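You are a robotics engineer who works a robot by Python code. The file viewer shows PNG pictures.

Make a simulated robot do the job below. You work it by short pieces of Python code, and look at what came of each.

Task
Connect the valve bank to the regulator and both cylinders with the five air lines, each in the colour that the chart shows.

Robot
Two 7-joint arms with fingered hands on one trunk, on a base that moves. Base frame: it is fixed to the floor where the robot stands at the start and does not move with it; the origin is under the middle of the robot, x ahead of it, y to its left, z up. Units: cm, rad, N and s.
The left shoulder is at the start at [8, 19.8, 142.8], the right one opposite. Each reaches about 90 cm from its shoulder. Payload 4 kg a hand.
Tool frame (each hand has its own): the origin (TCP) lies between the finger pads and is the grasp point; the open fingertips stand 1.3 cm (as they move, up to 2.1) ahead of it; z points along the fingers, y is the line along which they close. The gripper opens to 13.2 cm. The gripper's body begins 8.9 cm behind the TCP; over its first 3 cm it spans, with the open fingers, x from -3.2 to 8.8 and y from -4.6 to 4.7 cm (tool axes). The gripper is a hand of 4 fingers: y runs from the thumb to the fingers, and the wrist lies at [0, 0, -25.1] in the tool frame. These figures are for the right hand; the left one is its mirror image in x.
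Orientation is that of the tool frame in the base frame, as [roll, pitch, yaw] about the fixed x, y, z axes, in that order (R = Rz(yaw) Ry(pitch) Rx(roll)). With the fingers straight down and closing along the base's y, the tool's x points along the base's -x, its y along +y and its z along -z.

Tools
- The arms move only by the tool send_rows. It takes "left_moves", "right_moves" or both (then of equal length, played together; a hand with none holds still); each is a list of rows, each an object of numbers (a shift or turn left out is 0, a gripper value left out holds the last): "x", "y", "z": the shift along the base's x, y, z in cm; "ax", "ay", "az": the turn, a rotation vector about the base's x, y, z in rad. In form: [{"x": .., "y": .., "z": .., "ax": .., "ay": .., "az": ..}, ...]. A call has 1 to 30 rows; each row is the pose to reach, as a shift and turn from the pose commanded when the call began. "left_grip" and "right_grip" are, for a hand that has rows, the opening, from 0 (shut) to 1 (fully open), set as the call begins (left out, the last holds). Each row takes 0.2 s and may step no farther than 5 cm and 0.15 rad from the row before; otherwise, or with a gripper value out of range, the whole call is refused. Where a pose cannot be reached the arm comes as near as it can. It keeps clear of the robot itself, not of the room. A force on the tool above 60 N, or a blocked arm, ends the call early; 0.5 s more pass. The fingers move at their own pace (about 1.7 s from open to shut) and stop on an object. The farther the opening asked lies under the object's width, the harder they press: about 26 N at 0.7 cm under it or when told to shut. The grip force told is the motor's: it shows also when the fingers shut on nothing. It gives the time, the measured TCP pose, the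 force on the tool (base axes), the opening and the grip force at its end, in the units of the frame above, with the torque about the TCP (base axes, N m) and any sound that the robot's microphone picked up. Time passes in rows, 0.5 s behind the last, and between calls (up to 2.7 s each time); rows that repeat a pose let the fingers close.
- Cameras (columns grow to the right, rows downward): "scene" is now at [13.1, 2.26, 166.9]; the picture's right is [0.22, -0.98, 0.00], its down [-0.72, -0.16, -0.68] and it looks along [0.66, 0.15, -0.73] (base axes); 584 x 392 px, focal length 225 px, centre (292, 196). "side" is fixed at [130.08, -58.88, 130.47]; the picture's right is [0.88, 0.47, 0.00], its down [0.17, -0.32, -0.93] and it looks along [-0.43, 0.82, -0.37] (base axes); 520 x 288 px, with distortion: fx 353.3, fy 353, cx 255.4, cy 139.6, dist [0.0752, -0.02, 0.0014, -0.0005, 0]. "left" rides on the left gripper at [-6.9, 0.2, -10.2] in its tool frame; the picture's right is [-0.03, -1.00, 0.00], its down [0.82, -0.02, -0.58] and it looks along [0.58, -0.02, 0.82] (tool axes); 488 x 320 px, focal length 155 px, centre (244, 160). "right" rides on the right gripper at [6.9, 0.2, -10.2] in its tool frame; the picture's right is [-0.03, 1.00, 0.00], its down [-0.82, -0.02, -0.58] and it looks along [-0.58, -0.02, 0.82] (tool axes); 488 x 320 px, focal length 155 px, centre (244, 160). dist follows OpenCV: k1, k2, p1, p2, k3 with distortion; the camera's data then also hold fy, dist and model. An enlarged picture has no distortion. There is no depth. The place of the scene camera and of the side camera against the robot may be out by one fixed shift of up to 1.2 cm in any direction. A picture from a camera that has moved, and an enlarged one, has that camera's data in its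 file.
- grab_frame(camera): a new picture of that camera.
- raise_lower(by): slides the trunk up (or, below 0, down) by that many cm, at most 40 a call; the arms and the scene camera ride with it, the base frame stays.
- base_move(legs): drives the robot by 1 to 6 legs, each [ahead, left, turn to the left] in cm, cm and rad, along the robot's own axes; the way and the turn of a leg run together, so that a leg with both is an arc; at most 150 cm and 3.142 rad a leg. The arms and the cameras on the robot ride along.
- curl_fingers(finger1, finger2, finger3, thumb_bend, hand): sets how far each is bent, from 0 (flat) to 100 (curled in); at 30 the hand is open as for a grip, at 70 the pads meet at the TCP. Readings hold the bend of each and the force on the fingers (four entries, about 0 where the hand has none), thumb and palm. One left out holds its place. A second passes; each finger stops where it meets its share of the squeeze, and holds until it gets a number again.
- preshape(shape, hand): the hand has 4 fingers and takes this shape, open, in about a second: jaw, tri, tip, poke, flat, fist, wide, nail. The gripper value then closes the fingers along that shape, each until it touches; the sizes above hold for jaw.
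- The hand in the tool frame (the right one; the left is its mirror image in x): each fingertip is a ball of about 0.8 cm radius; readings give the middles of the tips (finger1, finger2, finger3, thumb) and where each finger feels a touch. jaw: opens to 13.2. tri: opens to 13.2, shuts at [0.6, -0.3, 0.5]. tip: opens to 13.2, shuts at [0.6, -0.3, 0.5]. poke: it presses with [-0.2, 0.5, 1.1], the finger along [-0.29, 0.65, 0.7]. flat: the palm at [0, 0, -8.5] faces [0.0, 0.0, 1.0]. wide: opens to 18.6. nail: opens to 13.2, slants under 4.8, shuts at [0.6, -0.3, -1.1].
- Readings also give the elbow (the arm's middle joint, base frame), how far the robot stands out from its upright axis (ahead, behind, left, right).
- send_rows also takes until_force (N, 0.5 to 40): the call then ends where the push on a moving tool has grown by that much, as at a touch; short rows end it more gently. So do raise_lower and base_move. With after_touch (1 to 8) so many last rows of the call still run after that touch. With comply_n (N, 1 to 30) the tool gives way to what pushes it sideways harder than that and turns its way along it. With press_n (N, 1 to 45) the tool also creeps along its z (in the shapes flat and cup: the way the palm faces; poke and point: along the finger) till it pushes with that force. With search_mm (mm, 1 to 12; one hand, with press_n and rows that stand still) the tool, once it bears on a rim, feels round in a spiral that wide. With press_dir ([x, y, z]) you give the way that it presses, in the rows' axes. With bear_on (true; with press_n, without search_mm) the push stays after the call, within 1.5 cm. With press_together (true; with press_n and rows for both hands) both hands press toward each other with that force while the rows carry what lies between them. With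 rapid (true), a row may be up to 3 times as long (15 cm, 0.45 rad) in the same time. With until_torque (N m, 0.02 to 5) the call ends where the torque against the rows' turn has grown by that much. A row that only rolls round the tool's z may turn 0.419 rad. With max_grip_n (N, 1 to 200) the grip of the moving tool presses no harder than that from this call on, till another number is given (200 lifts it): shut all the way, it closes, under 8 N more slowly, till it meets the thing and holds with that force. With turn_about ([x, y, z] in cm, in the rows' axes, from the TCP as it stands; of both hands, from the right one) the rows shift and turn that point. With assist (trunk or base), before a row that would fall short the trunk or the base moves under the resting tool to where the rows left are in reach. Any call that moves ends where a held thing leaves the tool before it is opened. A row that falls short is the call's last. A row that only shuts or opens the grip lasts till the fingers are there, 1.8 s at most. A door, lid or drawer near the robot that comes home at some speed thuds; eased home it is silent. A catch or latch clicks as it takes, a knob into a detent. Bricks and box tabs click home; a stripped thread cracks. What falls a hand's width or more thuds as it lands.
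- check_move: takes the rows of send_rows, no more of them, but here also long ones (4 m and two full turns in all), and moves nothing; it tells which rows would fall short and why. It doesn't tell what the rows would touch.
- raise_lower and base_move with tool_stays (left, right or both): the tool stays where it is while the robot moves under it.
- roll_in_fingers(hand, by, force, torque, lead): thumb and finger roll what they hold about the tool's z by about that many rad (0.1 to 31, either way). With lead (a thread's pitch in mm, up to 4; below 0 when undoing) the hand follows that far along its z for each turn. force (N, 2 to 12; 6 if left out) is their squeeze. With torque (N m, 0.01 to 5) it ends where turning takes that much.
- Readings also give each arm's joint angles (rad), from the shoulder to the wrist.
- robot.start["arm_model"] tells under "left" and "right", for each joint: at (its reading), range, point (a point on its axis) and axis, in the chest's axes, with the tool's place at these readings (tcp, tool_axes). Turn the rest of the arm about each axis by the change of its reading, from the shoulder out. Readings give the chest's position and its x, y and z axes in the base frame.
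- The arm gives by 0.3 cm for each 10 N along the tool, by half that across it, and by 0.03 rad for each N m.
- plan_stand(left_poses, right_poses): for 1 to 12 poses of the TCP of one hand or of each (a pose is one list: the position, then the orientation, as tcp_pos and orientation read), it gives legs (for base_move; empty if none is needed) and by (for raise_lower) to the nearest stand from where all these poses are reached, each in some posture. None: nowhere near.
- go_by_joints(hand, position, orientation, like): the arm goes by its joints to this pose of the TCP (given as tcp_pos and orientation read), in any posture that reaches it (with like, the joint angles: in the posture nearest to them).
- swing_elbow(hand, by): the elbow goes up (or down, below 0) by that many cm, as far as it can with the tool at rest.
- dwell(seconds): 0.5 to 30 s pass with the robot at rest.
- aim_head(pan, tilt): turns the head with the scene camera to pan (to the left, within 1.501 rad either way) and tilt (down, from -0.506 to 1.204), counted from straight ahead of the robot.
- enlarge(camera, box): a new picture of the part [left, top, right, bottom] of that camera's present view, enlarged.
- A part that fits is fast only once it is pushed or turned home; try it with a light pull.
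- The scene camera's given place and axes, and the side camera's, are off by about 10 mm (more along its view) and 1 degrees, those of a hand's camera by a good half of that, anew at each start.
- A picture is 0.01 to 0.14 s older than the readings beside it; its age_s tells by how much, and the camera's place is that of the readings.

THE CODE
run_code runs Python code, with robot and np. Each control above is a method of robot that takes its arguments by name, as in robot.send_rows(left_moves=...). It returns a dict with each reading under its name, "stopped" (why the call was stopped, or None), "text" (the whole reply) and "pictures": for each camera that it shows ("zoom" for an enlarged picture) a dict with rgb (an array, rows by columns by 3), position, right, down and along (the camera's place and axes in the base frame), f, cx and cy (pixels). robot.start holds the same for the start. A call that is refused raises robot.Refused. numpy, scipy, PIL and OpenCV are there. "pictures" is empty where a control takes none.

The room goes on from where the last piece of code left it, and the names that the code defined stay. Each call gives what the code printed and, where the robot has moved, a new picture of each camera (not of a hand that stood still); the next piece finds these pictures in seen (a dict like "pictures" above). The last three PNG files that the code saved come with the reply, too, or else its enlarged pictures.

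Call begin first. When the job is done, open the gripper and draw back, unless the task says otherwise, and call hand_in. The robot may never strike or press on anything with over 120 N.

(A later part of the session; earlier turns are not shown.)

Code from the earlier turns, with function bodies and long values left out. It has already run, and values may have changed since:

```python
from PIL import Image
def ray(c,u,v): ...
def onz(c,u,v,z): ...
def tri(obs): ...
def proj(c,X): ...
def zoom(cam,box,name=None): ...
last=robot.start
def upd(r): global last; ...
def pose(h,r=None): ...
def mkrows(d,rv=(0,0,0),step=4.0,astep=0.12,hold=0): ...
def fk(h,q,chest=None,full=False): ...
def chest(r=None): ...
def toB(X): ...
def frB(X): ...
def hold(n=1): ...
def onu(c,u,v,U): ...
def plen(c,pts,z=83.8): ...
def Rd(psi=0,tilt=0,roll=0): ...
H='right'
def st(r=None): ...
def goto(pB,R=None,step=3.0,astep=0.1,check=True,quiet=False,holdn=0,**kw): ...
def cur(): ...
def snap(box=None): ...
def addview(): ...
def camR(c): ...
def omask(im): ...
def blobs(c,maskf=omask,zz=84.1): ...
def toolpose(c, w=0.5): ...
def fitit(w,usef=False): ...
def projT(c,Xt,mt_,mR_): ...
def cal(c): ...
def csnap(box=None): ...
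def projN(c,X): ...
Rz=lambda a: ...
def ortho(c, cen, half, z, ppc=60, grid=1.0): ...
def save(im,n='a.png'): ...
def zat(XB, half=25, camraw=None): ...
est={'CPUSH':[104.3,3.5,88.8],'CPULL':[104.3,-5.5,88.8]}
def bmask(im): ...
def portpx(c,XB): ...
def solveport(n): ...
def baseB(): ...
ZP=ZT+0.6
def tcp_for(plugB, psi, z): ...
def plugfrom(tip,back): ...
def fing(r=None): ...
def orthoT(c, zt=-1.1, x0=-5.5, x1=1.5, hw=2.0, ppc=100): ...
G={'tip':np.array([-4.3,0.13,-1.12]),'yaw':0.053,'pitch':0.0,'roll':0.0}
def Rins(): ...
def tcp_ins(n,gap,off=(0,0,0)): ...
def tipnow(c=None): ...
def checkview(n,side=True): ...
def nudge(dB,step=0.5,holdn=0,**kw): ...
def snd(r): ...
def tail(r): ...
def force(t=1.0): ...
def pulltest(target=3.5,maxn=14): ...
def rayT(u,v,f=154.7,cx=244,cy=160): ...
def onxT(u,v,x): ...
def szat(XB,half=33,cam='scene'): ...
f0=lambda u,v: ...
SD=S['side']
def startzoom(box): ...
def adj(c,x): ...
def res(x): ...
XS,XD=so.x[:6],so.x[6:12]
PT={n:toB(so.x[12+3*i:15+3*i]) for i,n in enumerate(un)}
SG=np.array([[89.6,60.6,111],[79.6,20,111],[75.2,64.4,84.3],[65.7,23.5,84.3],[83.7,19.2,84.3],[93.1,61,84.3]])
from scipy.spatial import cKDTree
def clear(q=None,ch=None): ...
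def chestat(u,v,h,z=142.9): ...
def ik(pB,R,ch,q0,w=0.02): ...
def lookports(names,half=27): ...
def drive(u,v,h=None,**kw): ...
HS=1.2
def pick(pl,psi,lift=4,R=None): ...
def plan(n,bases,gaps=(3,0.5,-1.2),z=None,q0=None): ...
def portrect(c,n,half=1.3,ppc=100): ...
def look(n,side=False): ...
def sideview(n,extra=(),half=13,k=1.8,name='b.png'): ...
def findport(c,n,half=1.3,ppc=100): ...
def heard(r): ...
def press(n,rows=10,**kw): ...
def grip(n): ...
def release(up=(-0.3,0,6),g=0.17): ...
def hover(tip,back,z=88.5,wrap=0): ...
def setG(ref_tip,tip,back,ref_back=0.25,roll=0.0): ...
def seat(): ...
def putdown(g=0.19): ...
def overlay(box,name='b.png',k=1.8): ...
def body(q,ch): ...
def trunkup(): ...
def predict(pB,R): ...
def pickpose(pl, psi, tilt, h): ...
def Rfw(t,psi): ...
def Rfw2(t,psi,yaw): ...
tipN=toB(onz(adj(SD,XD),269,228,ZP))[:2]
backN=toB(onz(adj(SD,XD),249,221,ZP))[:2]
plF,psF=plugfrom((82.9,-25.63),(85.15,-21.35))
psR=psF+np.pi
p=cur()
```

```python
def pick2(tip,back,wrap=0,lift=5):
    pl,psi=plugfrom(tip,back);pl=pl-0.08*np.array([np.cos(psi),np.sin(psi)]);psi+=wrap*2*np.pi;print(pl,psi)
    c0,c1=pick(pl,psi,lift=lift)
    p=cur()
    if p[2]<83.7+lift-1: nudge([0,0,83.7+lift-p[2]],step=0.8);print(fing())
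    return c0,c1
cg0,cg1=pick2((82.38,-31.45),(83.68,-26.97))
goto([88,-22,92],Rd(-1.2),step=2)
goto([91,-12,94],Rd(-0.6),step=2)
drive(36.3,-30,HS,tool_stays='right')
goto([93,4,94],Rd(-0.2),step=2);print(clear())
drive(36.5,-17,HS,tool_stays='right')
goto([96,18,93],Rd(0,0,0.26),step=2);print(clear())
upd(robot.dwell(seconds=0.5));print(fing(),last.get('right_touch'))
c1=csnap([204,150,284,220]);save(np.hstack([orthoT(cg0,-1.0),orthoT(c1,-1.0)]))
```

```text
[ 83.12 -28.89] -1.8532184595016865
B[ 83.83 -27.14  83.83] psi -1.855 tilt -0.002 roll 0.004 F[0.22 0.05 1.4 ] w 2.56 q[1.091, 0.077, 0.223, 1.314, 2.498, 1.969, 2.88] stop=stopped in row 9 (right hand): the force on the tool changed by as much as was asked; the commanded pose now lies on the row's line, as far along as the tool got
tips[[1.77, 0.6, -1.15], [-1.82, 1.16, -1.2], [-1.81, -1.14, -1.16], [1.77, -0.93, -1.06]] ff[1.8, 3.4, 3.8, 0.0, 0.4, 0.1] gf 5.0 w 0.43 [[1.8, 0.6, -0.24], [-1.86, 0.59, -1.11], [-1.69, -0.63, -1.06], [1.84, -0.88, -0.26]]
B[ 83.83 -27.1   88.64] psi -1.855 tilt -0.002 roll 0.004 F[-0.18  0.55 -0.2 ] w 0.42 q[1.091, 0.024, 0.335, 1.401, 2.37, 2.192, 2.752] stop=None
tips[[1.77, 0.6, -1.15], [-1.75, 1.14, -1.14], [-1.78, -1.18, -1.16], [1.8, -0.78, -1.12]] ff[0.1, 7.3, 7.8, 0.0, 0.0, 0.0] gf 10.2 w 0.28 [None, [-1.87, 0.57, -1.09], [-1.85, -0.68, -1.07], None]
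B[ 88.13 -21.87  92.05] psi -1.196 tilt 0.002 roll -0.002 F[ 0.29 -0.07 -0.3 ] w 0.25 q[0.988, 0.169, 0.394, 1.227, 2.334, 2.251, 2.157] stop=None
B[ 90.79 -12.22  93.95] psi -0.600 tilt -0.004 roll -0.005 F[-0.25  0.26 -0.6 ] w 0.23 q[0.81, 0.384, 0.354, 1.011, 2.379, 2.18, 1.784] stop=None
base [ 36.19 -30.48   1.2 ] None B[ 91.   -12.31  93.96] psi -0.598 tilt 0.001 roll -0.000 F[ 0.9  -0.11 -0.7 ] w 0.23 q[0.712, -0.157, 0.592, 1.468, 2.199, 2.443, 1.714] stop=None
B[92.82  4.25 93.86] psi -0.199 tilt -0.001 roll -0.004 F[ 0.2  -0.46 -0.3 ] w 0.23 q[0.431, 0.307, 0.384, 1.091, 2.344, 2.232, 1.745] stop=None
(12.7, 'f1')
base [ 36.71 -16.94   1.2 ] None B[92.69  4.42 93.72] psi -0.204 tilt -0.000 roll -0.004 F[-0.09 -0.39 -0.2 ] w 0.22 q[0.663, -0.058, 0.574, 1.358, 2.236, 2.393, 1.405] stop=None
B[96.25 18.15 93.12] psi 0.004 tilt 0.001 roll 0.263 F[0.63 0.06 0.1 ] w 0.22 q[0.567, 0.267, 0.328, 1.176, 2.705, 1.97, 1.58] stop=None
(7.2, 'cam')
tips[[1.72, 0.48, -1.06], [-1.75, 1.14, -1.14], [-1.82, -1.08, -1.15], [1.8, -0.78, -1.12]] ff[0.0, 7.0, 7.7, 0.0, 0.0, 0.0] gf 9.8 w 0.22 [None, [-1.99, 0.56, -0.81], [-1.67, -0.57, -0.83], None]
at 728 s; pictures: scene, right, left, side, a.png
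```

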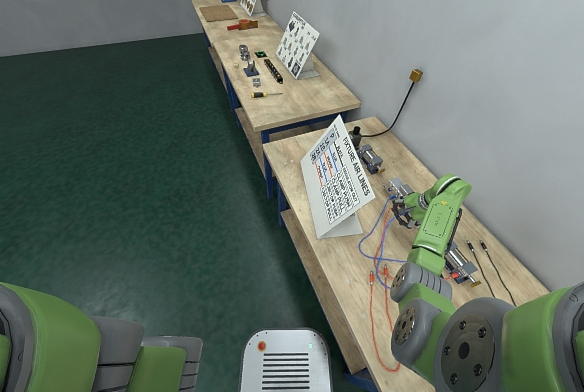

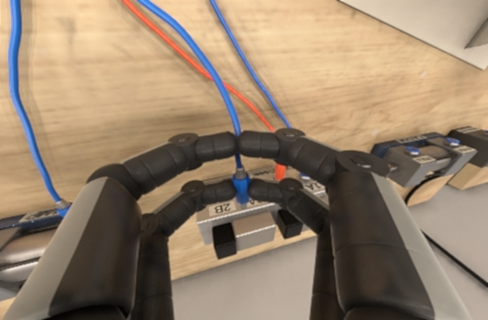

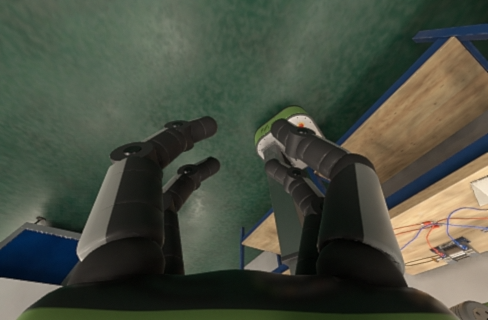

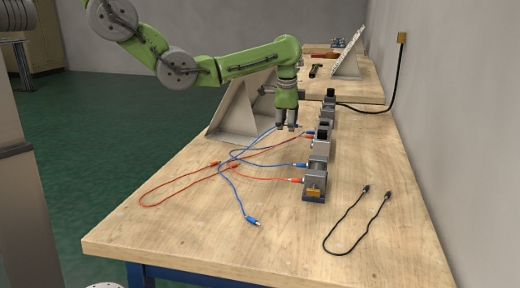

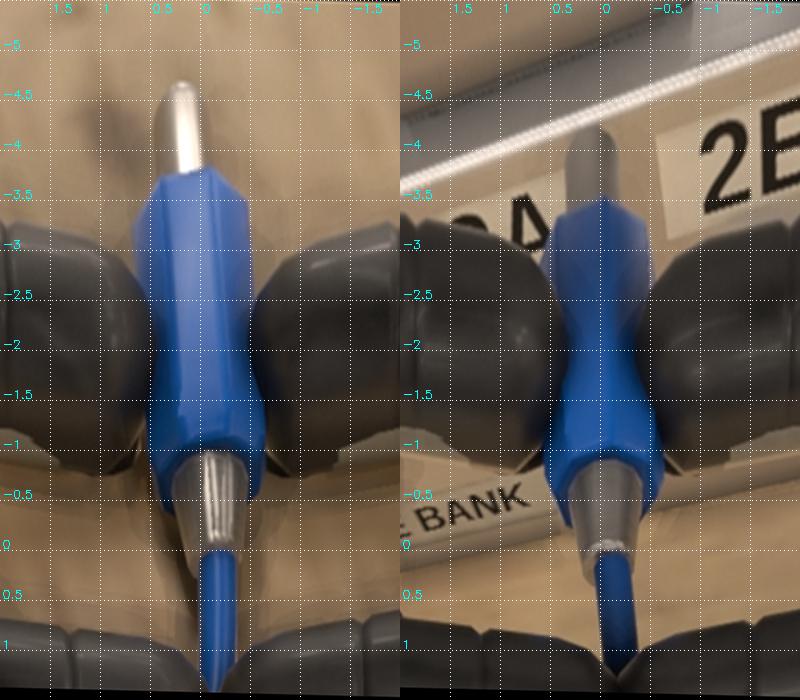

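```python
setG(-4.70,(-4.28,0.07),(0.02,-0.1),ref_back=0.0,roll=0.26)
def approach(n,dz=3.5,side=True):
    print([predict(tcp_ins(n,g),Rins()) for g in (1.3,0.5,-1.3,-2)])
    goto(tcp_ins(n,1.4,(0,0,dz)),Rins(),step=1.0);print(clear())
    goto(tcp_ins(n,1.4),Rins(),step=0.4,until_force=3);print(clear())
    nudge([0.75,0,0],step=0.15,until_force=3)
    e=look(n)
    if side: sideview(n,[(tipnow(),(255,255,0))],half=16)
    return e
upd(robot.swing_elbow(hand=H,by=5))
e=approach('2A')
```

```text
{'tip': array([-4.6 ,  0.06, -0.62]), 'yaw': 0.03953488372093024, 'pitch': -0.06178489702517161, 'roll': 0.26}
[((6.2, 'cam'), 0.03), ((7.0, 'cam'), 0.04), ((8.6, 'cam'), 0.25), ((9.2, 'cam'), 0.41)]
B[97.57 20.2  90.61] psi -0.047 tilt 0.050 roll 0.261 F[ 1.05 -0.35  0.1 ] w 0.22 q[0.532, 0.168, 0.759, 0.611, 2.843, 1.587, 1.785] stop=None
(6.7, 'cam')
B[97.89 20.39 87.03] psi -0.047 tilt 0.049 roll 0.259 F[ 0.03 -0.31 -1.1 ] w 0.22 q[0.529, 0.234, 0.632, 0.621, 2.868, 1.527, 1.803] stop=None
(6.2, 'cam')
B[98.72 20.32 86.67] psi -0.047 tilt 0.049 roll 0.259 F[ 0.02  0.51 -0.1 ] w 0.22 q[0.539, 0.267, 0.606, 0.627, 2.864, 1.541, 1.789] stop=None
port seen [103.77  20.22  87.99] q 0.89 tip [103.39  20.13  87.62] gap 0.38 err v -0.10 z -0.37 (7.1, 'cam')
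port px [552.03 259.81] px per cm u,v,z [[51.1, 4.7], [5.5, -18.2], [2.9, -47.2]]
at 735 s; pictures: scene, right, side, a.png, b.png
```

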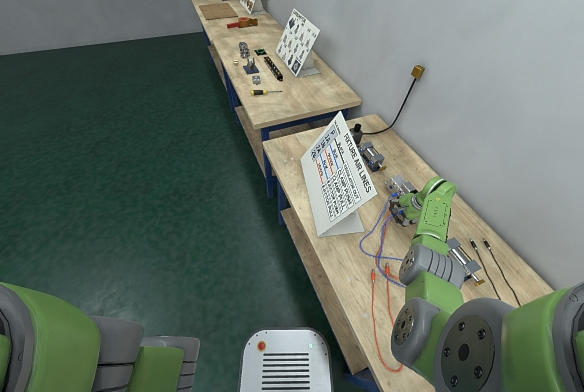

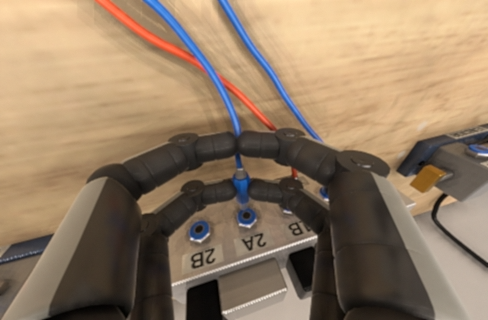

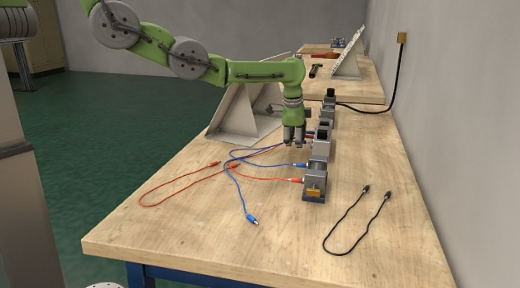

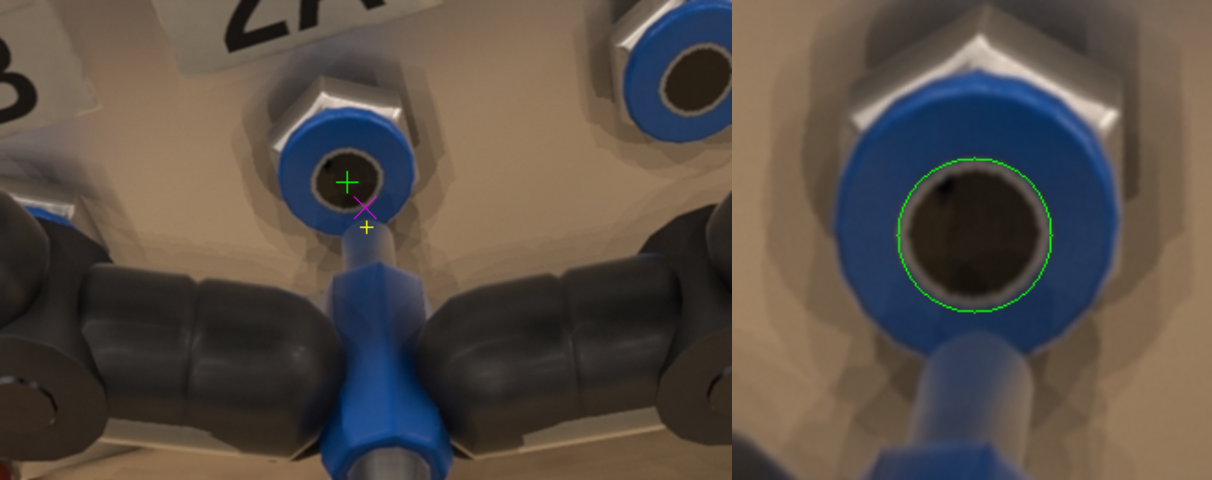

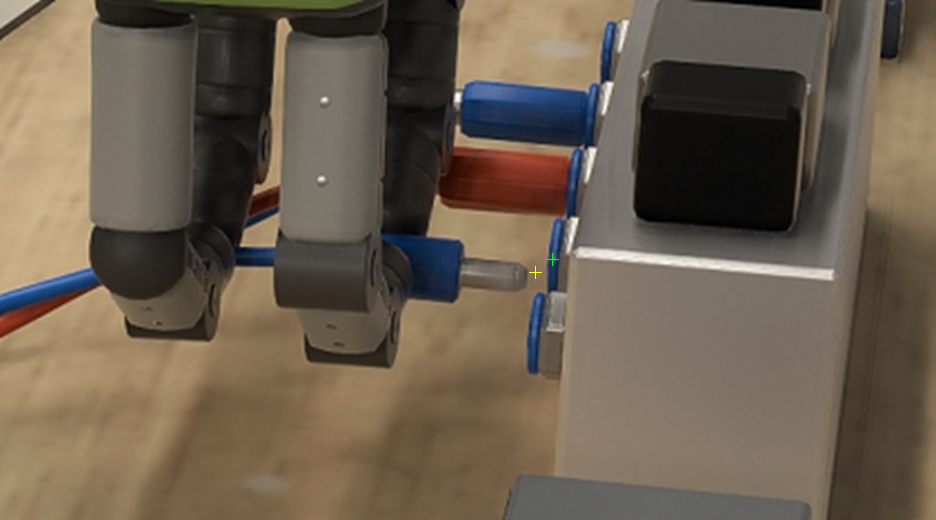

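```python
nudge([-1.5,0,1.0],step=0.5)
upd(robot.swing_elbow(hand=H,by=-6));print(st())
drive(36.8,-12,HS,tool_stays='right');print(clear())
q=last[H+'_joint angles']
for g in (1.3,0.5,-1.3,-2):
    q,e_=ik(tcp_ins('2A',g),Rins(),chest(),q);print(g,np.round(q,2),round(e_,2),clear(q))
G['tip']+=np.array([0.08,0,0.03])
e=approach('2A',dz=1.0)
```

```text
B[97.07 20.57 88.2 ] psi -0.047 tilt 0.050 roll 0.259 F[ 0.44 -0.31 -0.5 ] w 0.22 q[0.518, 0.182, 0.682, 0.691, 2.829, 1.609, 1.792] stop=None
B[97.08 20.58 88.19] psi -0.047 tilt 0.049 roll 0.259 F[ 1.2   0.75 -0.8 ] w 0.22 q[0.518, 0.188, 0.653, 0.744, 2.813, 1.648, 1.782] stop=None
base [ 36.74 -11.83   1.2 ] None B[97.13 20.66 88.13] psi -0.047 tilt 0.050 roll 0.259 F[-0.13  0.34 -0.4 ] w 0.22 q[0.602, 0.03, 0.744, 0.853, 2.798, 1.721, 1.674] stop=None
(5.6, 'cam')
1.3 [0.61 0.08 0.71 0.8  2.82 1.67 1.68] 0.0 (6.3, 'cam')
0.5 [0.62 0.11 0.69 0.77 2.83 1.66 1.67] 0.0 (7.0, 'cam')
-1.3 [0.64 0.19 0.65 0.71 2.84 1.63 1.66] 0.0 (8.8, 'cam')
-2 [0.65 0.23 0.6  0.72 2.84 1.63 1.65] 0.0 (9.4, 'cam')
[((6.3, 'cam'), 0.0), ((7.1, 'cam'), 0.0), ((8.8, 'cam'), 0.0), ((9.5, 'cam'), 0.0)]
B[97.9  20.6  88.15] psi -0.047 tilt 0.049 roll 0.259 F[ 0.21  0.46 -0.5 ] w 0.22 q[0.611, 0.059, 0.73, 0.833, 2.801, 1.717, 1.665] stop=None
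(6.3, 'cam')
B[97.75 20.43 87.08] psi -0.047 tilt 0.049 roll 0.259 F[-0.19 -0.37 -0.6 ] w 0.22 q[0.614, 0.07, 0.705, 0.822, 2.815, 1.684, 1.674] stop=None
(6.3, 'cam')
B[98.54 20.45 87.15] psi -0.047 tilt 0.049 roll 0.259 F[0.65 0.16 0.2 ] w 0.22 q[0.623, 0.099, 0.688, 0.801, 2.82, 1.676, 1.665] stop=None
port seen [103.77  20.24  87.96] q 0.89 tip [103.03  20.09  87.96] gap 0.75 err v -0.16 z -0.00 (6.9, 'cam')
port px [552.03 259.81] px per cm u,v,z [[51.1, 4.7], [5.5, -18.2], [2.9, -47.2]]
at 743 s; pictures: scene, right, left, side, a.png, b.png
```

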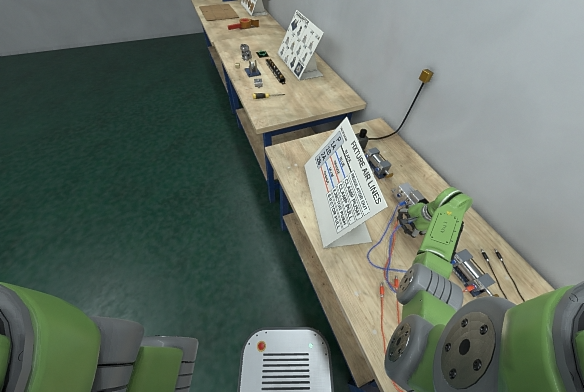

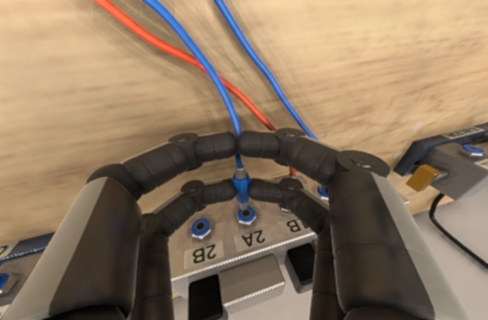

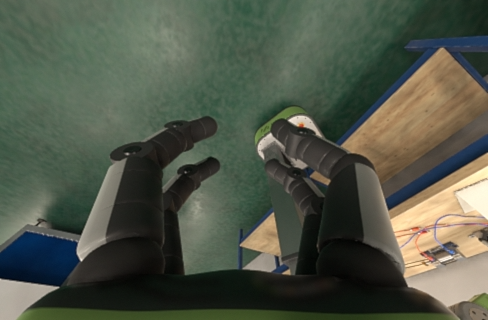

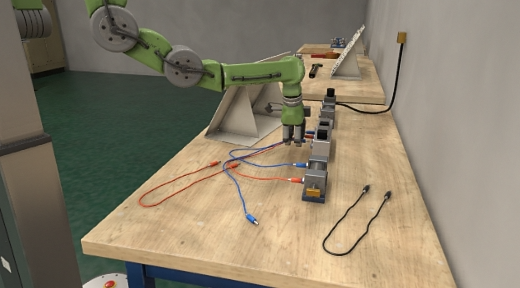

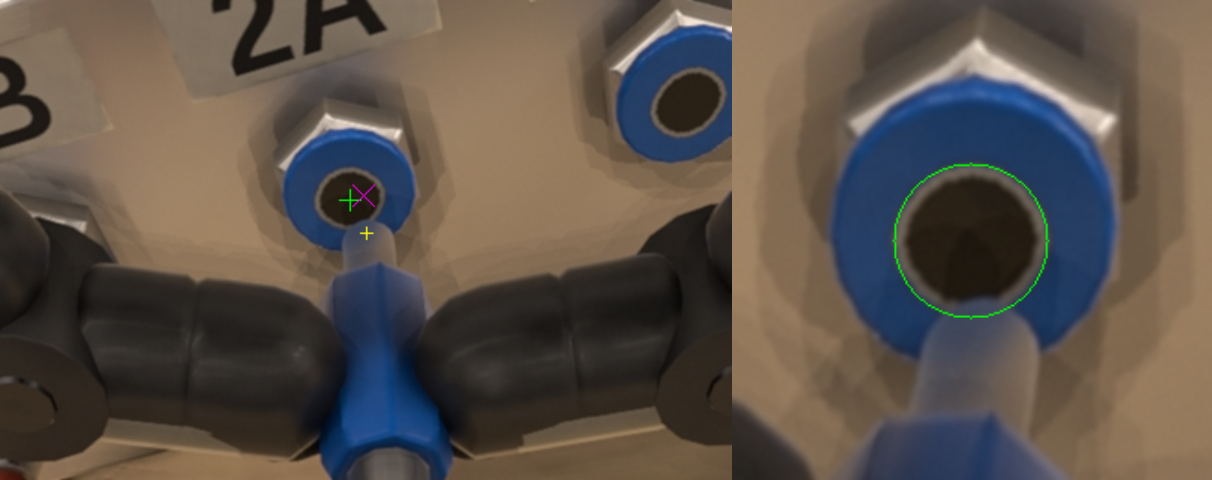

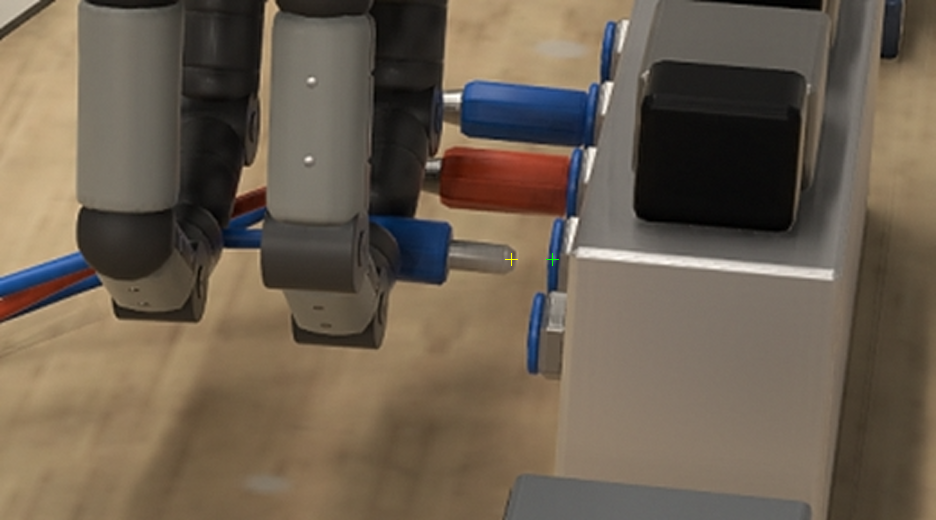

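```python
upd(robot.swing_elbow(hand=H,by=-3));print(st())
nudge([0.1,0.16,0.05],step=0.15);nudge([0.4,0,0],step=0.12,until_force=3)
e=look('2A');zz,J=sideview('2A',[(tipnow(),(255,255,0))],half=16)
```

```text
B[98.52 20.46 87.14] psi -0.047 tilt 0.049 roll 0.259 F[ 0.7  -0.06 -0.5 ] w 0.22 q[0.623, 0.098, 0.688, 0.801, 2.82, 1.676, 1.667] stop=None
B[98.76 20.63 87.23] psi -0.047 tilt 0.049 roll 0.259 F[-1.29  0.2  -0.1 ] w 0.22 q[0.621, 0.112, 0.682, 0.792, 2.822, 1.674, 1.667] stop=None
B[99.16 20.66 87.23] psi -0.047 tilt 0.050 roll 0.259 F[-0.24 -0.15 -0.4 ] w 0.22 q[0.627, 0.124, 0.674, 0.784, 2.826, 1.669, 1.665] stop=None
port seen [103.77  20.33  87.96] q 0.84 tip [103.66  20.29  88.02] gap 0.12 err v -0.04 z 0.05 (7.5, 'cam')
port px [552.03 259.81] px per cm u,v,z [[51.1, 4.7], [5.5, -18.2], [2.9, -47.2]]
at 746 s; pictures: scene, right, side, a.png, b.png
```

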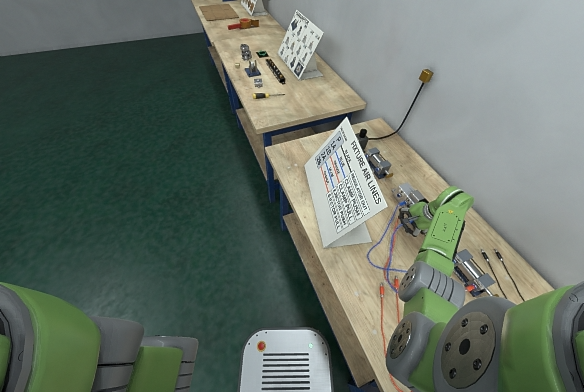

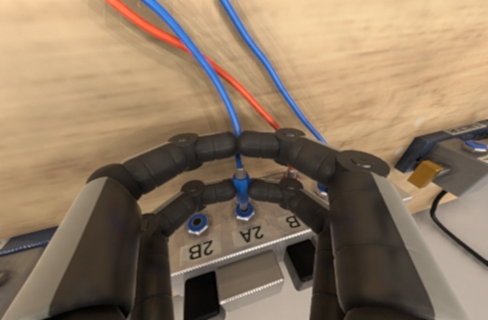

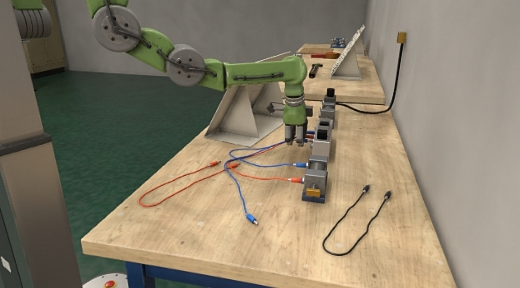

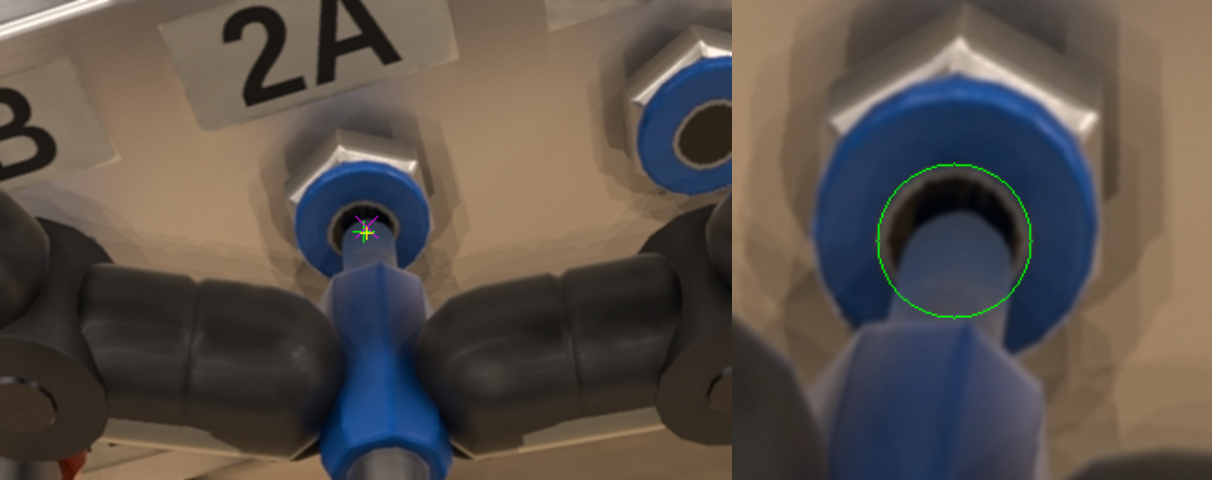

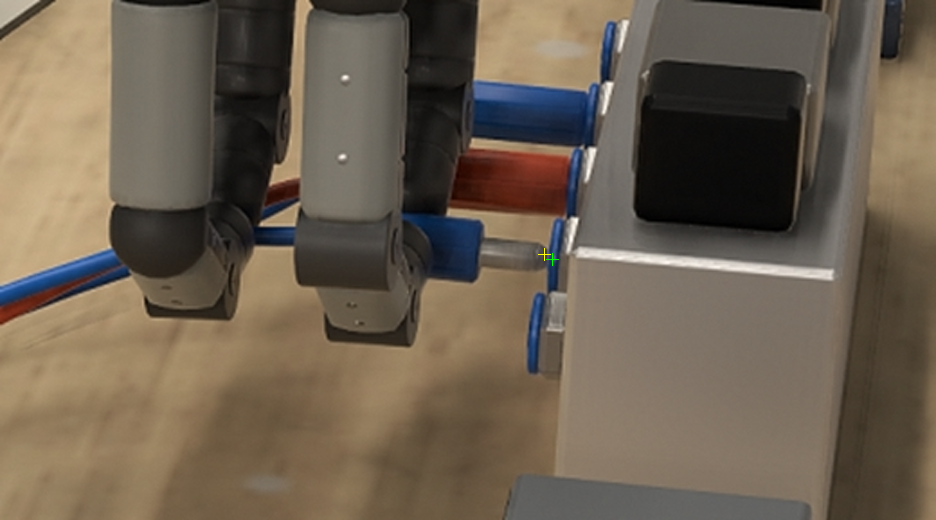

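```python
def feed(n,dv=0,dz=0):
    nudge([1.3,dv,dz],step=0.1,until_force=4)
    e=look(n);print('F',toB(last['right_mean force']));return e[0]
def finish(n):
    ok=seat();print('snap',ok,clear())
    if ok:
        up=toB(pose(H)[1].apply([0,0,-5.5]));up[0]=0
        ok=release(up=up,g=0.165);print(clear())
    sideview(n,half=16);return ok
d=feed('2A',0.05,-0.02)
if d>0.28: finish('2A')
```

```text
B[99.75 20.48 87.22] psi -0.047 tilt 0.050 roll 0.259 F[-1.44  0.44  1.1 ] w 0.21 q[0.634, 0.152, 0.658, 0.764, 2.829, 1.66, 1.66] stop=stopped in row 10 (right hand): the force on the tool changed by as much as was asked; the commanded pose now lies on the row's line, as far along as the tool got
port seen [103.77  20.21  88.03] q 0.74 tip [104.26  20.23  88.01] gap -0.49 err v 0.01 z -0.03 (8.1, 'cam')
F [-1.65  0.22  0.26]
tips[[1.72, 0.48, -1.06], [-1.75, 1.14, -1.14], [-1.82, -1.08, -1.15], [1.86, -0.69, -1.15]] ff[0.1, 12.5, 13.0, 0.0, 0.1, 0.1] gf 16.5 w 0.11
press 8 B[99.99 20.6  87.07] psi -0.044 tilt 0.047 roll 0.258 F[-5.54  0.46  1.4 ] w 0.08 q[0.637, 0.173, 0.644, 0.75, 2.834, 1.653, 1.656] stop=None [] tip [104.47  20.31  87.86]
tips[[1.72, 0.48, -1.06], [-1.75, 1.14, -1.14], [-1.82, -1.08, -1.15], [1.88, -0.64, -1.11]] ff[0.0, 19.5, 20.1, 0.0, 0.0, 0.0] gf 24.3 w 0.09
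press 18 B[100.68  20.68  87.03] psi -0.047 tilt 0.045 roll 0.265 F[-16.59   1.08   2.  ] w 0.08 q[0.649, 0.215, 0.613, 0.721, 2.852, 1.634, 1.648] stop=None ['heard: snap'] tip [105.16  20.37  87.81]
snap True (9.0, 'cam')
pull [(-0.0, -12.7), (-0.0, -7.8), (-0.01, -3.0), (-0.02, -1.5), (-0.22, 2.4), (-0.23, 4.7)] [ 4.71  0.57 -1.22]
B[100.45  20.52  87.25] psi -0.044 tilt 0.047 roll 0.264 F[ 1.86  1.83 -1.5 ] w 0.0 q[0.648, 0.187, 0.634, 0.744, 2.843, 1.649, 1.646] stop=None
B[100.45  20.48  87.26] psi -0.044 tilt 0.050 roll 0.266 F[ 1.14  0.04 -0.1 ] w 2.27 q[0.648, 0.185, 0.635, 0.747, 2.843, 1.648, 1.648] stop=None tips[[1.82, 1.98, -1.16], [-1.9, 1.88, -1.1], [-1.86, -1.99, -1.17], [1.79, -1.93, -1.12]] ff[0.0, 0.0, 0.0, 0.1, 0.1, 0.1] gf 0.0 w 2.27
B[100.49  19.13  92.6 ] psi -0.045 tilt 0.053 roll 0.268 F[0.41 0.01 0.9 ] w 2.27 q[0.672, 0.094, 0.789, 0.833, 2.752, 1.852, 1.56] stop=None
(10.1, 'cam')
port px [552.03 259.81] px per cm u,v,z [[51.1, 4.7], [5.5, -18.2], [2.9, -47.2]]
at 763 s; pictures: scene, right, side, a.png, b.png
```

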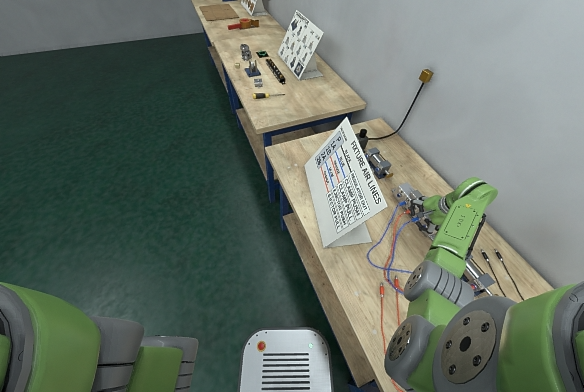

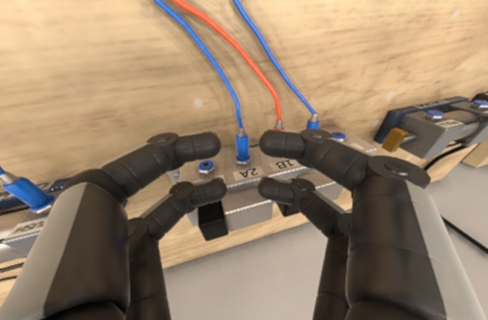

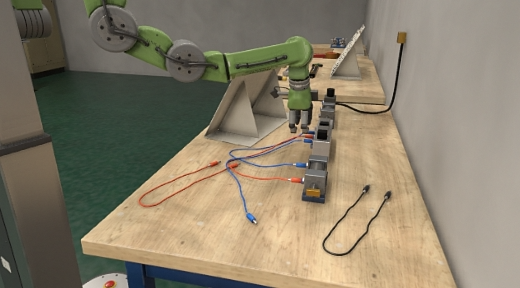

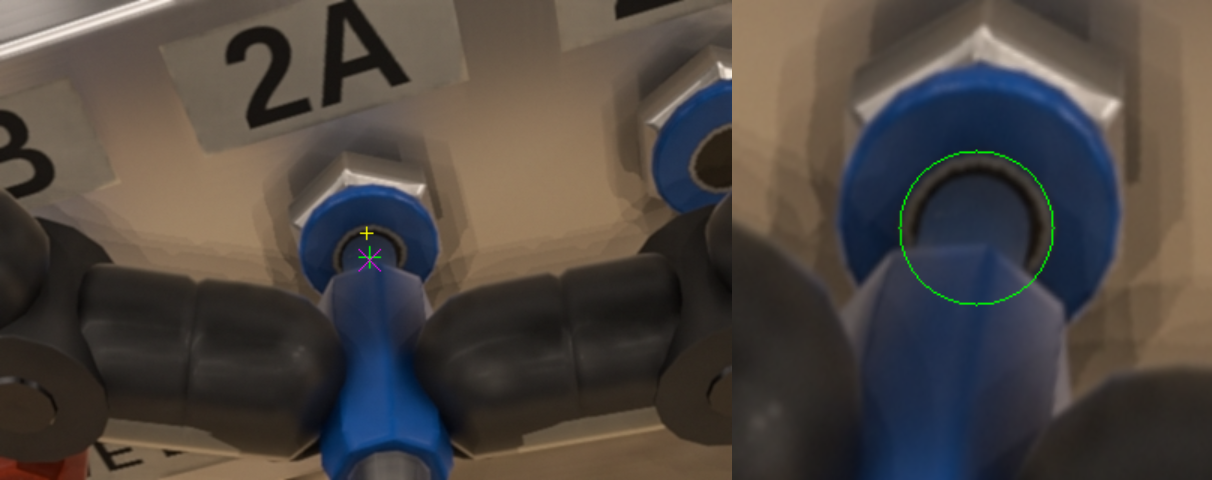

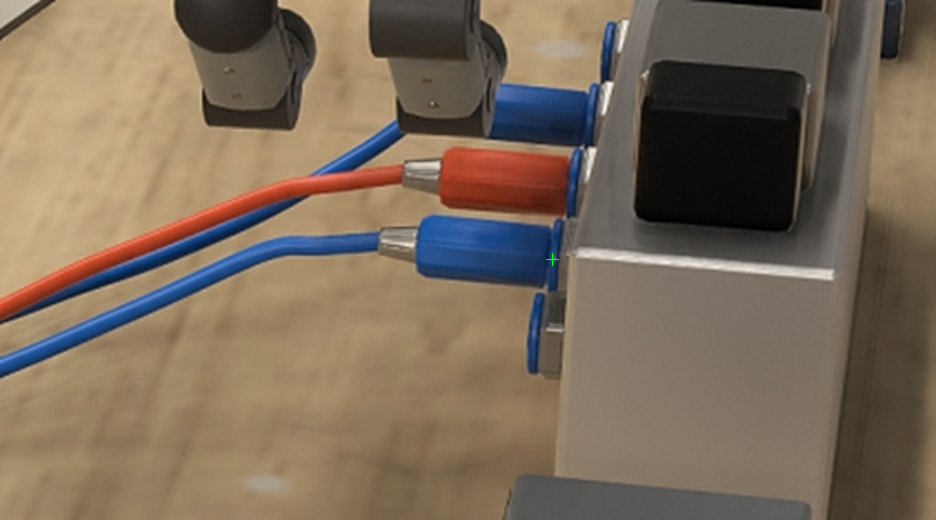

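```python
goto([100,17,98],Rd(0))
for n in ['EPULL','EPUSH','REG']: est[n]=np.array([103.9,PT[n][1],87.95])
G.update(tip=np.array([-4.45,0.1,-0.9]),yaw=0.0,pitch=0,roll=0)
qg=[0.55,0.6,0.45,0.1,2.67,1.65,1.76]
def plan(n,bases,gaps=(1.4,0.5,-1.3,-2),z=143,q0=None):
    for b in bases:
        ch=chestat(b[0],b[1],b[2],z);q=q0 or qg;o=[]
        for g in gaps:
            q,e=ik(tcp_ins(n,g),Rins(),ch,q);o.append((round(e,2),clear(q,ch)))
        print(n,b,o,np.round(q,2))
for n in ['EPULL','EPUSH','REG']:
    plan(n,[(36.8,round(est[n][1]-dv,1),HS) for dv in (30,33,35,37)])
plan('REG',[(36.8,v_,HS) for v_ in (80,90,100)])
plan('REG',[(36.8,v_,0.3) for v_ in (95,100,105)])
```

```text
B[100.15  17.04  97.76] psi -0.002 tilt -0.001 roll 0.001 F[-0.38 -0.73  0.3 ] w 2.26 q[0.607, 0.209, 0.929, 0.634, 2.358, 2.215, 1.379] stop=None
EPULL (36.8, np.float64(17.9), 1.2) [(0.0, (-0.0, 'fore')), (0.0, (0.4, 'fore')), (0.0, (1.4, 'elbow')), (0.0, (1.8, 'elbow'))] [0.6  0.47 0.61 0.23 2.68 1.56 1.71]
EPULL (36.8, np.float64(14.9), 1.2) [(0.0, (0.3, 'cam')), (0.0, (1.2, 'cam')), (0.0, (2.7, 'fore')), (0.0, (3.2, 'elbow'))] [0.55 0.64 0.45 0.15 2.71 1.49 1.78]
EPULL (36.8, np.float64(12.9), 1.2) [(0.0, (0.3, 'cam')), (0.0, (1.2, 'cam')), (0.0, (2.9, 'cam')), (0.0, (3.6, 'cam'))] [0.52 0.8  0.26 0.14 2.73 1.43 1.83]
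EPULL (36.8, np.float64(10.9), 1.2) [(0.0, (0.3, 'cam')), (0.0, (1.2, 'cam')), (0.01, (2.9, 'cam')), (0.1, (3.5, 'cam'))] [ 0.49  1.06 -0.18  0.31  2.74  1.4   1.87]
EPUSH (36.8, np.float64(26.8), 1.2) [(0.0, (-1.6, 'cam')), (0.0, (-0.7, 'cam')), (0.0, (0.7, 'fore')), (0.0, (1.1, 'fore'))] [0.6  0.47 0.61 0.23 2.68 1.56 1.71]
EPUSH (36.8, np.float64(23.8), 1.2) [(0.0, (-1.6, 'cam')), (0.0, (-0.7, 'cam')), (0.0, (1.0, 'cam')), (0.0, (1.6, 'cam'))] [0.55 0.64 0.45 0.15 2.71 1.49 1.78]
EPUSH (36.8, np.float64(21.8), 1.2) [(0.0, (-1.6, 'cam')), (0.0, (-0.7, 'cam')), (0.0, (1.0, 'cam')), (0.0, (1.6, 'cam'))] [0.52 0.8  0.26 0.14 2.73 1.43 1.83]
EPUSH (36.8, np.float64(19.8), 1.2) [(0.0, (-1.6, 'cam')), (0.0, (-0.7, 'cam')), (0.01, (1.0, 'cam')), (0.11, (1.6, 'cam'))] [ 0.49  1.06 -0.19  0.31  2.74  1.4   1.87]
REG (36.8, np.float64(36.9), 1.2) [(0.0, (-1.3, 'fore')), (0.0, (-0.9, 'fore')), (0.0, (-0.2, 'fore')), (0.0, (0.2, 'fore'))] [0.6  0.47 0.62 0.23 2.68 1.56 1.71]
REG (36.8, np.float64(33.9), 1.2) [(0.0, (-0.8, 'fore')), (0.0, (-0.3, 'fore')), (0.0, (0.6, 'fore')), (0.0, (1.1, 'fore'))] [0.55 0.64 0.46 0.15 2.71 1.49 1.78]
REG (36.8, np.float64(31.9), 1.2) [(0.0, (-0.4, 'fore')), (0.0, (0.2, 'fore')), (0.0, (1.2, 'fore')), (0.0, (1.7, 'fore'))] [0.52 0.8  0.27 0.14 2.73 1.43 1.83]
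REG (36.8, np.float64(29.9), 1.2) [(0.0, (0.1, 'fore')), (0.0, (0.6, 'fore')), (0.01, (1.7, 'fore')), (0.1, (2.0, 'fore'))] [ 0.49  1.06 -0.18  0.31  2.74  1.4   1.87]
REG (36.8, 80, 1.2) [(0.0, (2.5, 'f1')), (0.0, (3.3, 'f1')), (0.0, (4.1, 'cam')), (0.0, (4.4, 'cam'))] [1.49 0.01 0.84 0.65 2.57 1.81 0.7 ]
REG (36.8, 90, 1.2) [(0.0, (2.5, 'f1')), (0.0, (3.3, 'f1')), (0.0, (4.1, 'cam')), (0.0, (4.4, 'cam'))] [1.69 0.21 0.78 0.43 2.62 1.7  0.55]
REG (36.8, 100, 1.2) [(1.48, (3.3, 'f1')), (1.13, (4.0, 'f1')), (0.45, (4.6, 'cam')), (0.18, (4.6, 'cam'))] [1.85 0.64 0.44 0.18 2.69 1.5  0.48]
REG (36.8, 95, 0.3) [(0.0, (2.5, 'f1')), (0.0, (3.3, 'f1')), (0.0, (4.1, 'cam')), (0.0, (4.4, 'cam'))] [0.52 0.47 0.61 0.23 2.68 1.57 0.88]
REG (36.8, 100, 0.3) [(0.0, (2.5, 'f1')), (0.0, (3.3, 'f1')), (0.0, (4.1, 'cam')), (0.0, (4.4, 'cam'))] [0.61 0.6  0.5  0.17 2.7  1.51 0.81]
REG (36.8, 105, 0.3) [(0.0, (2.5, 'f1')), (0.0, (3.3, 'f1')), (0.0, (4.1, 'cam')), (0.0, (4.4, 'cam'))] [0.7  0.81 0.25 0.15 2.73 1.43 0.76]
at 764 s; pictures: scene, right, side
```

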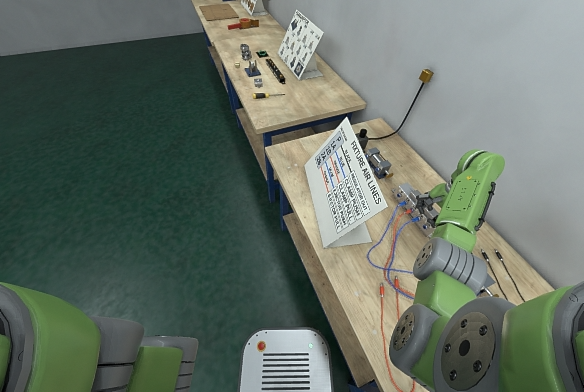

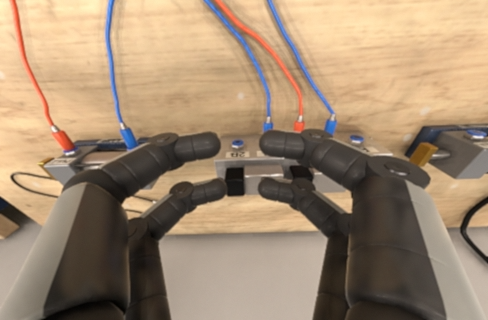

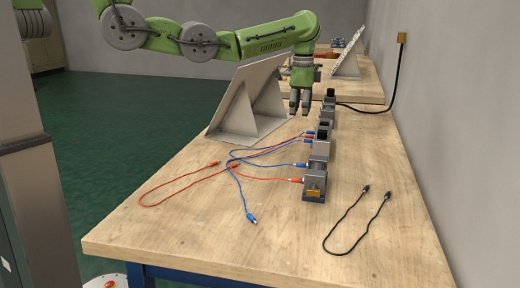

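```python
zz=adj(zoom('side',[10,30,310,196]),XD)
fR=toB(onz(zz,768/1.8,337/1.8,84.5));fL=toB(onz(zz,856/1.8,275/1.8,84.5))
nP=np.cross(SG[1]-SG[0],SG[3]-SG[1]);nP/=np.linalg.norm(nP)
def onplate(u,v):
    p,d=ray(zz,u/1.8,v/1.8);p,d=toB(p),toB(d);return p+d*((SG[1]-p)@nP)/(d@nP)
print('feet',fR,fL,'apex',onplate(718,160),onplate(820,120))
ed=(SG[0]-SG[1]);ed/=np.linalg.norm(ed)
def apex(f,u,v):
    p,d=ray(zz,u/1.8,v/1.8);p,d=toB(p),toB(d);return p+d*((f-p)@ed)/(d@ed)
aR,aL=apex(fR,718,160),apex(fL,820,120);print(aR,aL)
def front(f): return SG[3]+ed*((f-SG[3])@ed)
def tris(T):
    o=[]
    for a,b,c_ in T:
        for i in range(61):
            for j in range(61-i): o.append(a+(b-a)*i/60+(c_-a)*j/60)
    return np.array(o)
SGT=cKDTree(tris([SG[[0,1,2]],SG[[1,2,3]],SG[[2,3,4]],SG[[2,4,5]],(aR,fR,front(fR)),(aL,fL,front(fL))]))
for pit in (0,0.12):
    G['pitch']=pit;print('pitch',pit)
    for n in ['EPULL','EPUSH','REG']:
        plan(n,[(36.8,round(float(est[n][1])-dv,1),HS) for dv in ((33,35) if pit==0 else (28,30,32))])
```

```text
feet [84.38 27.76 84.5 ] [90.14 52.36 84.5 ] apex [ 78.14  29.95 103.93] [ 84.41  54.88 104.16]
[ 78.35  29.24 104.09] [ 84.65  53.72 104.38]
pitch 0
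EPULL (36.8, 14.9, 1.2) [(0.0, (1.0, 'fore')), (0.0, (1.5, 'fore')), (0.0, (2.7, 'fore')), (0.0, (3.2, 'elbow'))] [0.55 0.64 0.45 0.15 2.71 1.49 1.78]
EPULL (36.8, 12.9, 1.2) [(0.0, (1.7, 'fore')), (0.0, (2.3, 'fore')), (0.0, (3.6, 'fore')), (0.0, (4.1, 'fore'))] [0.52 0.8  0.26 0.14 2.73 1.43 1.83]
EPUSH (36.8, 23.8, 1.2) [(0.0, (0.2, 'fore')), (0.0, (0.6, 'fore')), (0.0, (1.8, 'fore')), (0.0, (2.3, 'fore'))] [0.55 0.64 0.45 0.15 2.71 1.49 1.78]
EPUSH (36.8, 21.8, 1.2) [(0.0, (0.7, 'fore')), (0.0, (1.3, 'fore')), (0.0, (2.5, 'fore')), (0.0, (3.0, 'fore'))] [0.52 0.8  0.26 0.14 2.73 1.43 1.83]
REG (36.8, 33.9, 1.2) [(0.0, (-0.8, 'fore')), (0.0, (-0.3, 'fore')), (0.0, (0.6, 'fore')), (0.0, (1.1, 'fore'))] [0.55 0.64 0.46 0.15 2.71 1.49 1.78]
REG (36.8, 31.9, 1.2) [(0.0, (-0.4, 'fore')), (0.0, (0.2, 'fore')), (0.0, (1.2, 'fore')), (0.0, (1.7, 'fore'))] [0.52 0.8  0.27 0.14 2.73 1.43 1.83]
pitch 0.12
EPULL (36.8, 19.9, 1.2) [(0.0, (1.3, 'fore')), (0.0, (1.7, 'elbow')), (0.0, (2.8, 'elbow')), (0.0, (3.4, 'elbow'))] [0.66 0.59 0.52 0.18 2.7  1.66 1.59]
EPULL (36.8, 17.9, 1.2) [(0.0, (2.0, 'fore')), (0.0, (2.5, 'elbow')), (0.0, (3.7, 'elbow')), (0.0, (4.3, 'elbow'))] [0.63 0.7  0.39 0.15 2.73 1.6  1.64]
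EPULL (36.8, 15.9, 1.2) [(0.0, (2.8, 'fore')), (0.0, (3.4, 'elbow')), (0.0, (4.7, 'elbow')), (0.0, (5.2, 'elbow'))] [0.6  0.86 0.18 0.16 2.75 1.55 1.69]
EPUSH (36.8, 28.8, 1.2) [(0.0, (0.6, 'fore')), (0.0, (1.1, 'fore')), (0.0, (2.3, 'fore')), (0.0, (2.8, 'fore'))] [0.66 0.59 0.52 0.18 2.7  1.66 1.59]
EPUSH (36.8, 26.8, 1.2) [(0.0, (1.3, 'fore')), (0.0, (1.8, 'fore')), (0.0, (3.1, 'fore')), (0.0, (3.6, 'fore'))] [0.63 0.71 0.39 0.15 2.73 1.6  1.64]
EPUSH (36.8, 24.8, 1.2) [(0.0, (2.0, 'fore')), (0.0, (2.5, 'fore')), (0.0, (3.8, 'fore')), (0.0, (4.4, 'fore'))] [0.6  0.86 0.18 0.16 2.75 1.55 1.69]
REG (36.8, 38.9, 1.2) [(0.0, (-0.1, 'fore')), (0.0, (0.3, 'fore')), (0.0, (1.4, 'fore')), (0.0, (1.9, 'fore'))] [0.66 0.59 0.52 0.18 2.7  1.66 1.59]
REG (36.8, 36.9, 1.2) [(0.0, (0.4, 'fore')), (0.0, (0.9, 'fore')), (0.0, (2.0, 'fore')), (0.0, (2.6, 'fore'))] [0.63 0.7  0.39 0.15 2.73 1.6  1.64]
REG (36.8, 34.9, 1.2) [(0.0, (0.9, 'fore')), (0.0, (1.5, 'fore')), (0.0, (2.6, 'fore')), (0.0, (3.2, 'fore'))] [0.6  0.86 0.18 0.16 2.75 1.56 1.69]
at 764 s; pictures: 923_zoom.png
```

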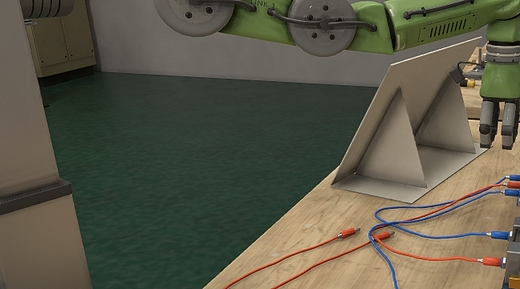

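```python
def sideplug(a,b): return toB(onz(adj(SD,XD),*a,ZP))[:2],toB(onz(adj(SD,XD),*b,ZP))[:2]
t_,b_=sideplug((259,226),(245,213));print(t_,b_)
goto([97,12,97],Rd(0),right_grip=0.18)
drive(36.3,-42,HS)
pl,psi=plugfrom(t_,b_)
goto(tcp_for(pl,psi,93),Rd(psi))
c=hover(t_,b_)
```

```text
[ 97.39 -23.78] [ 93.08 -19.78]
B[97.05 11.95 97.09] psi -0.002 tilt -0.003 roll 0.001 F[-0.24 -0.15 -0.3 ] w 2.36 q[0.66, -0.075, 1.107, 0.785, 2.307, 2.293, 1.276] stop=None
base [ 36.89 -41.53   1.21] None B[ 96.55 -17.56  97.17] psi 0.008 tilt -0.004 roll 0.001 F[0.29 0.34 0.8 ] w 2.36 q[0.661, -0.075, 1.108, 0.784, 2.306, 2.295, 1.274] stop=None
B[ 93.77 -20.44  93.06] psi -0.748 tilt 0.003 roll -0.008 F[ 0.76 -0.69  0.5 ] w 2.36 q[0.682, -0.188, 0.956, 1.038, 2.313, 2.279, 2.018] stop=None
[ 95.05 -21.61] -0.748355386590454
B[ 93.84 -20.46  88.17] psi -0.748 tilt -0.002 roll 0.009 F[-0.46  1.13  0.7 ] w 2.32 q[0.688, -0.152, 0.81, 1.052, 2.428, 2.105, 2.122] stop=None
at 771 s; pictures: scene, right, left, side, a.png
```

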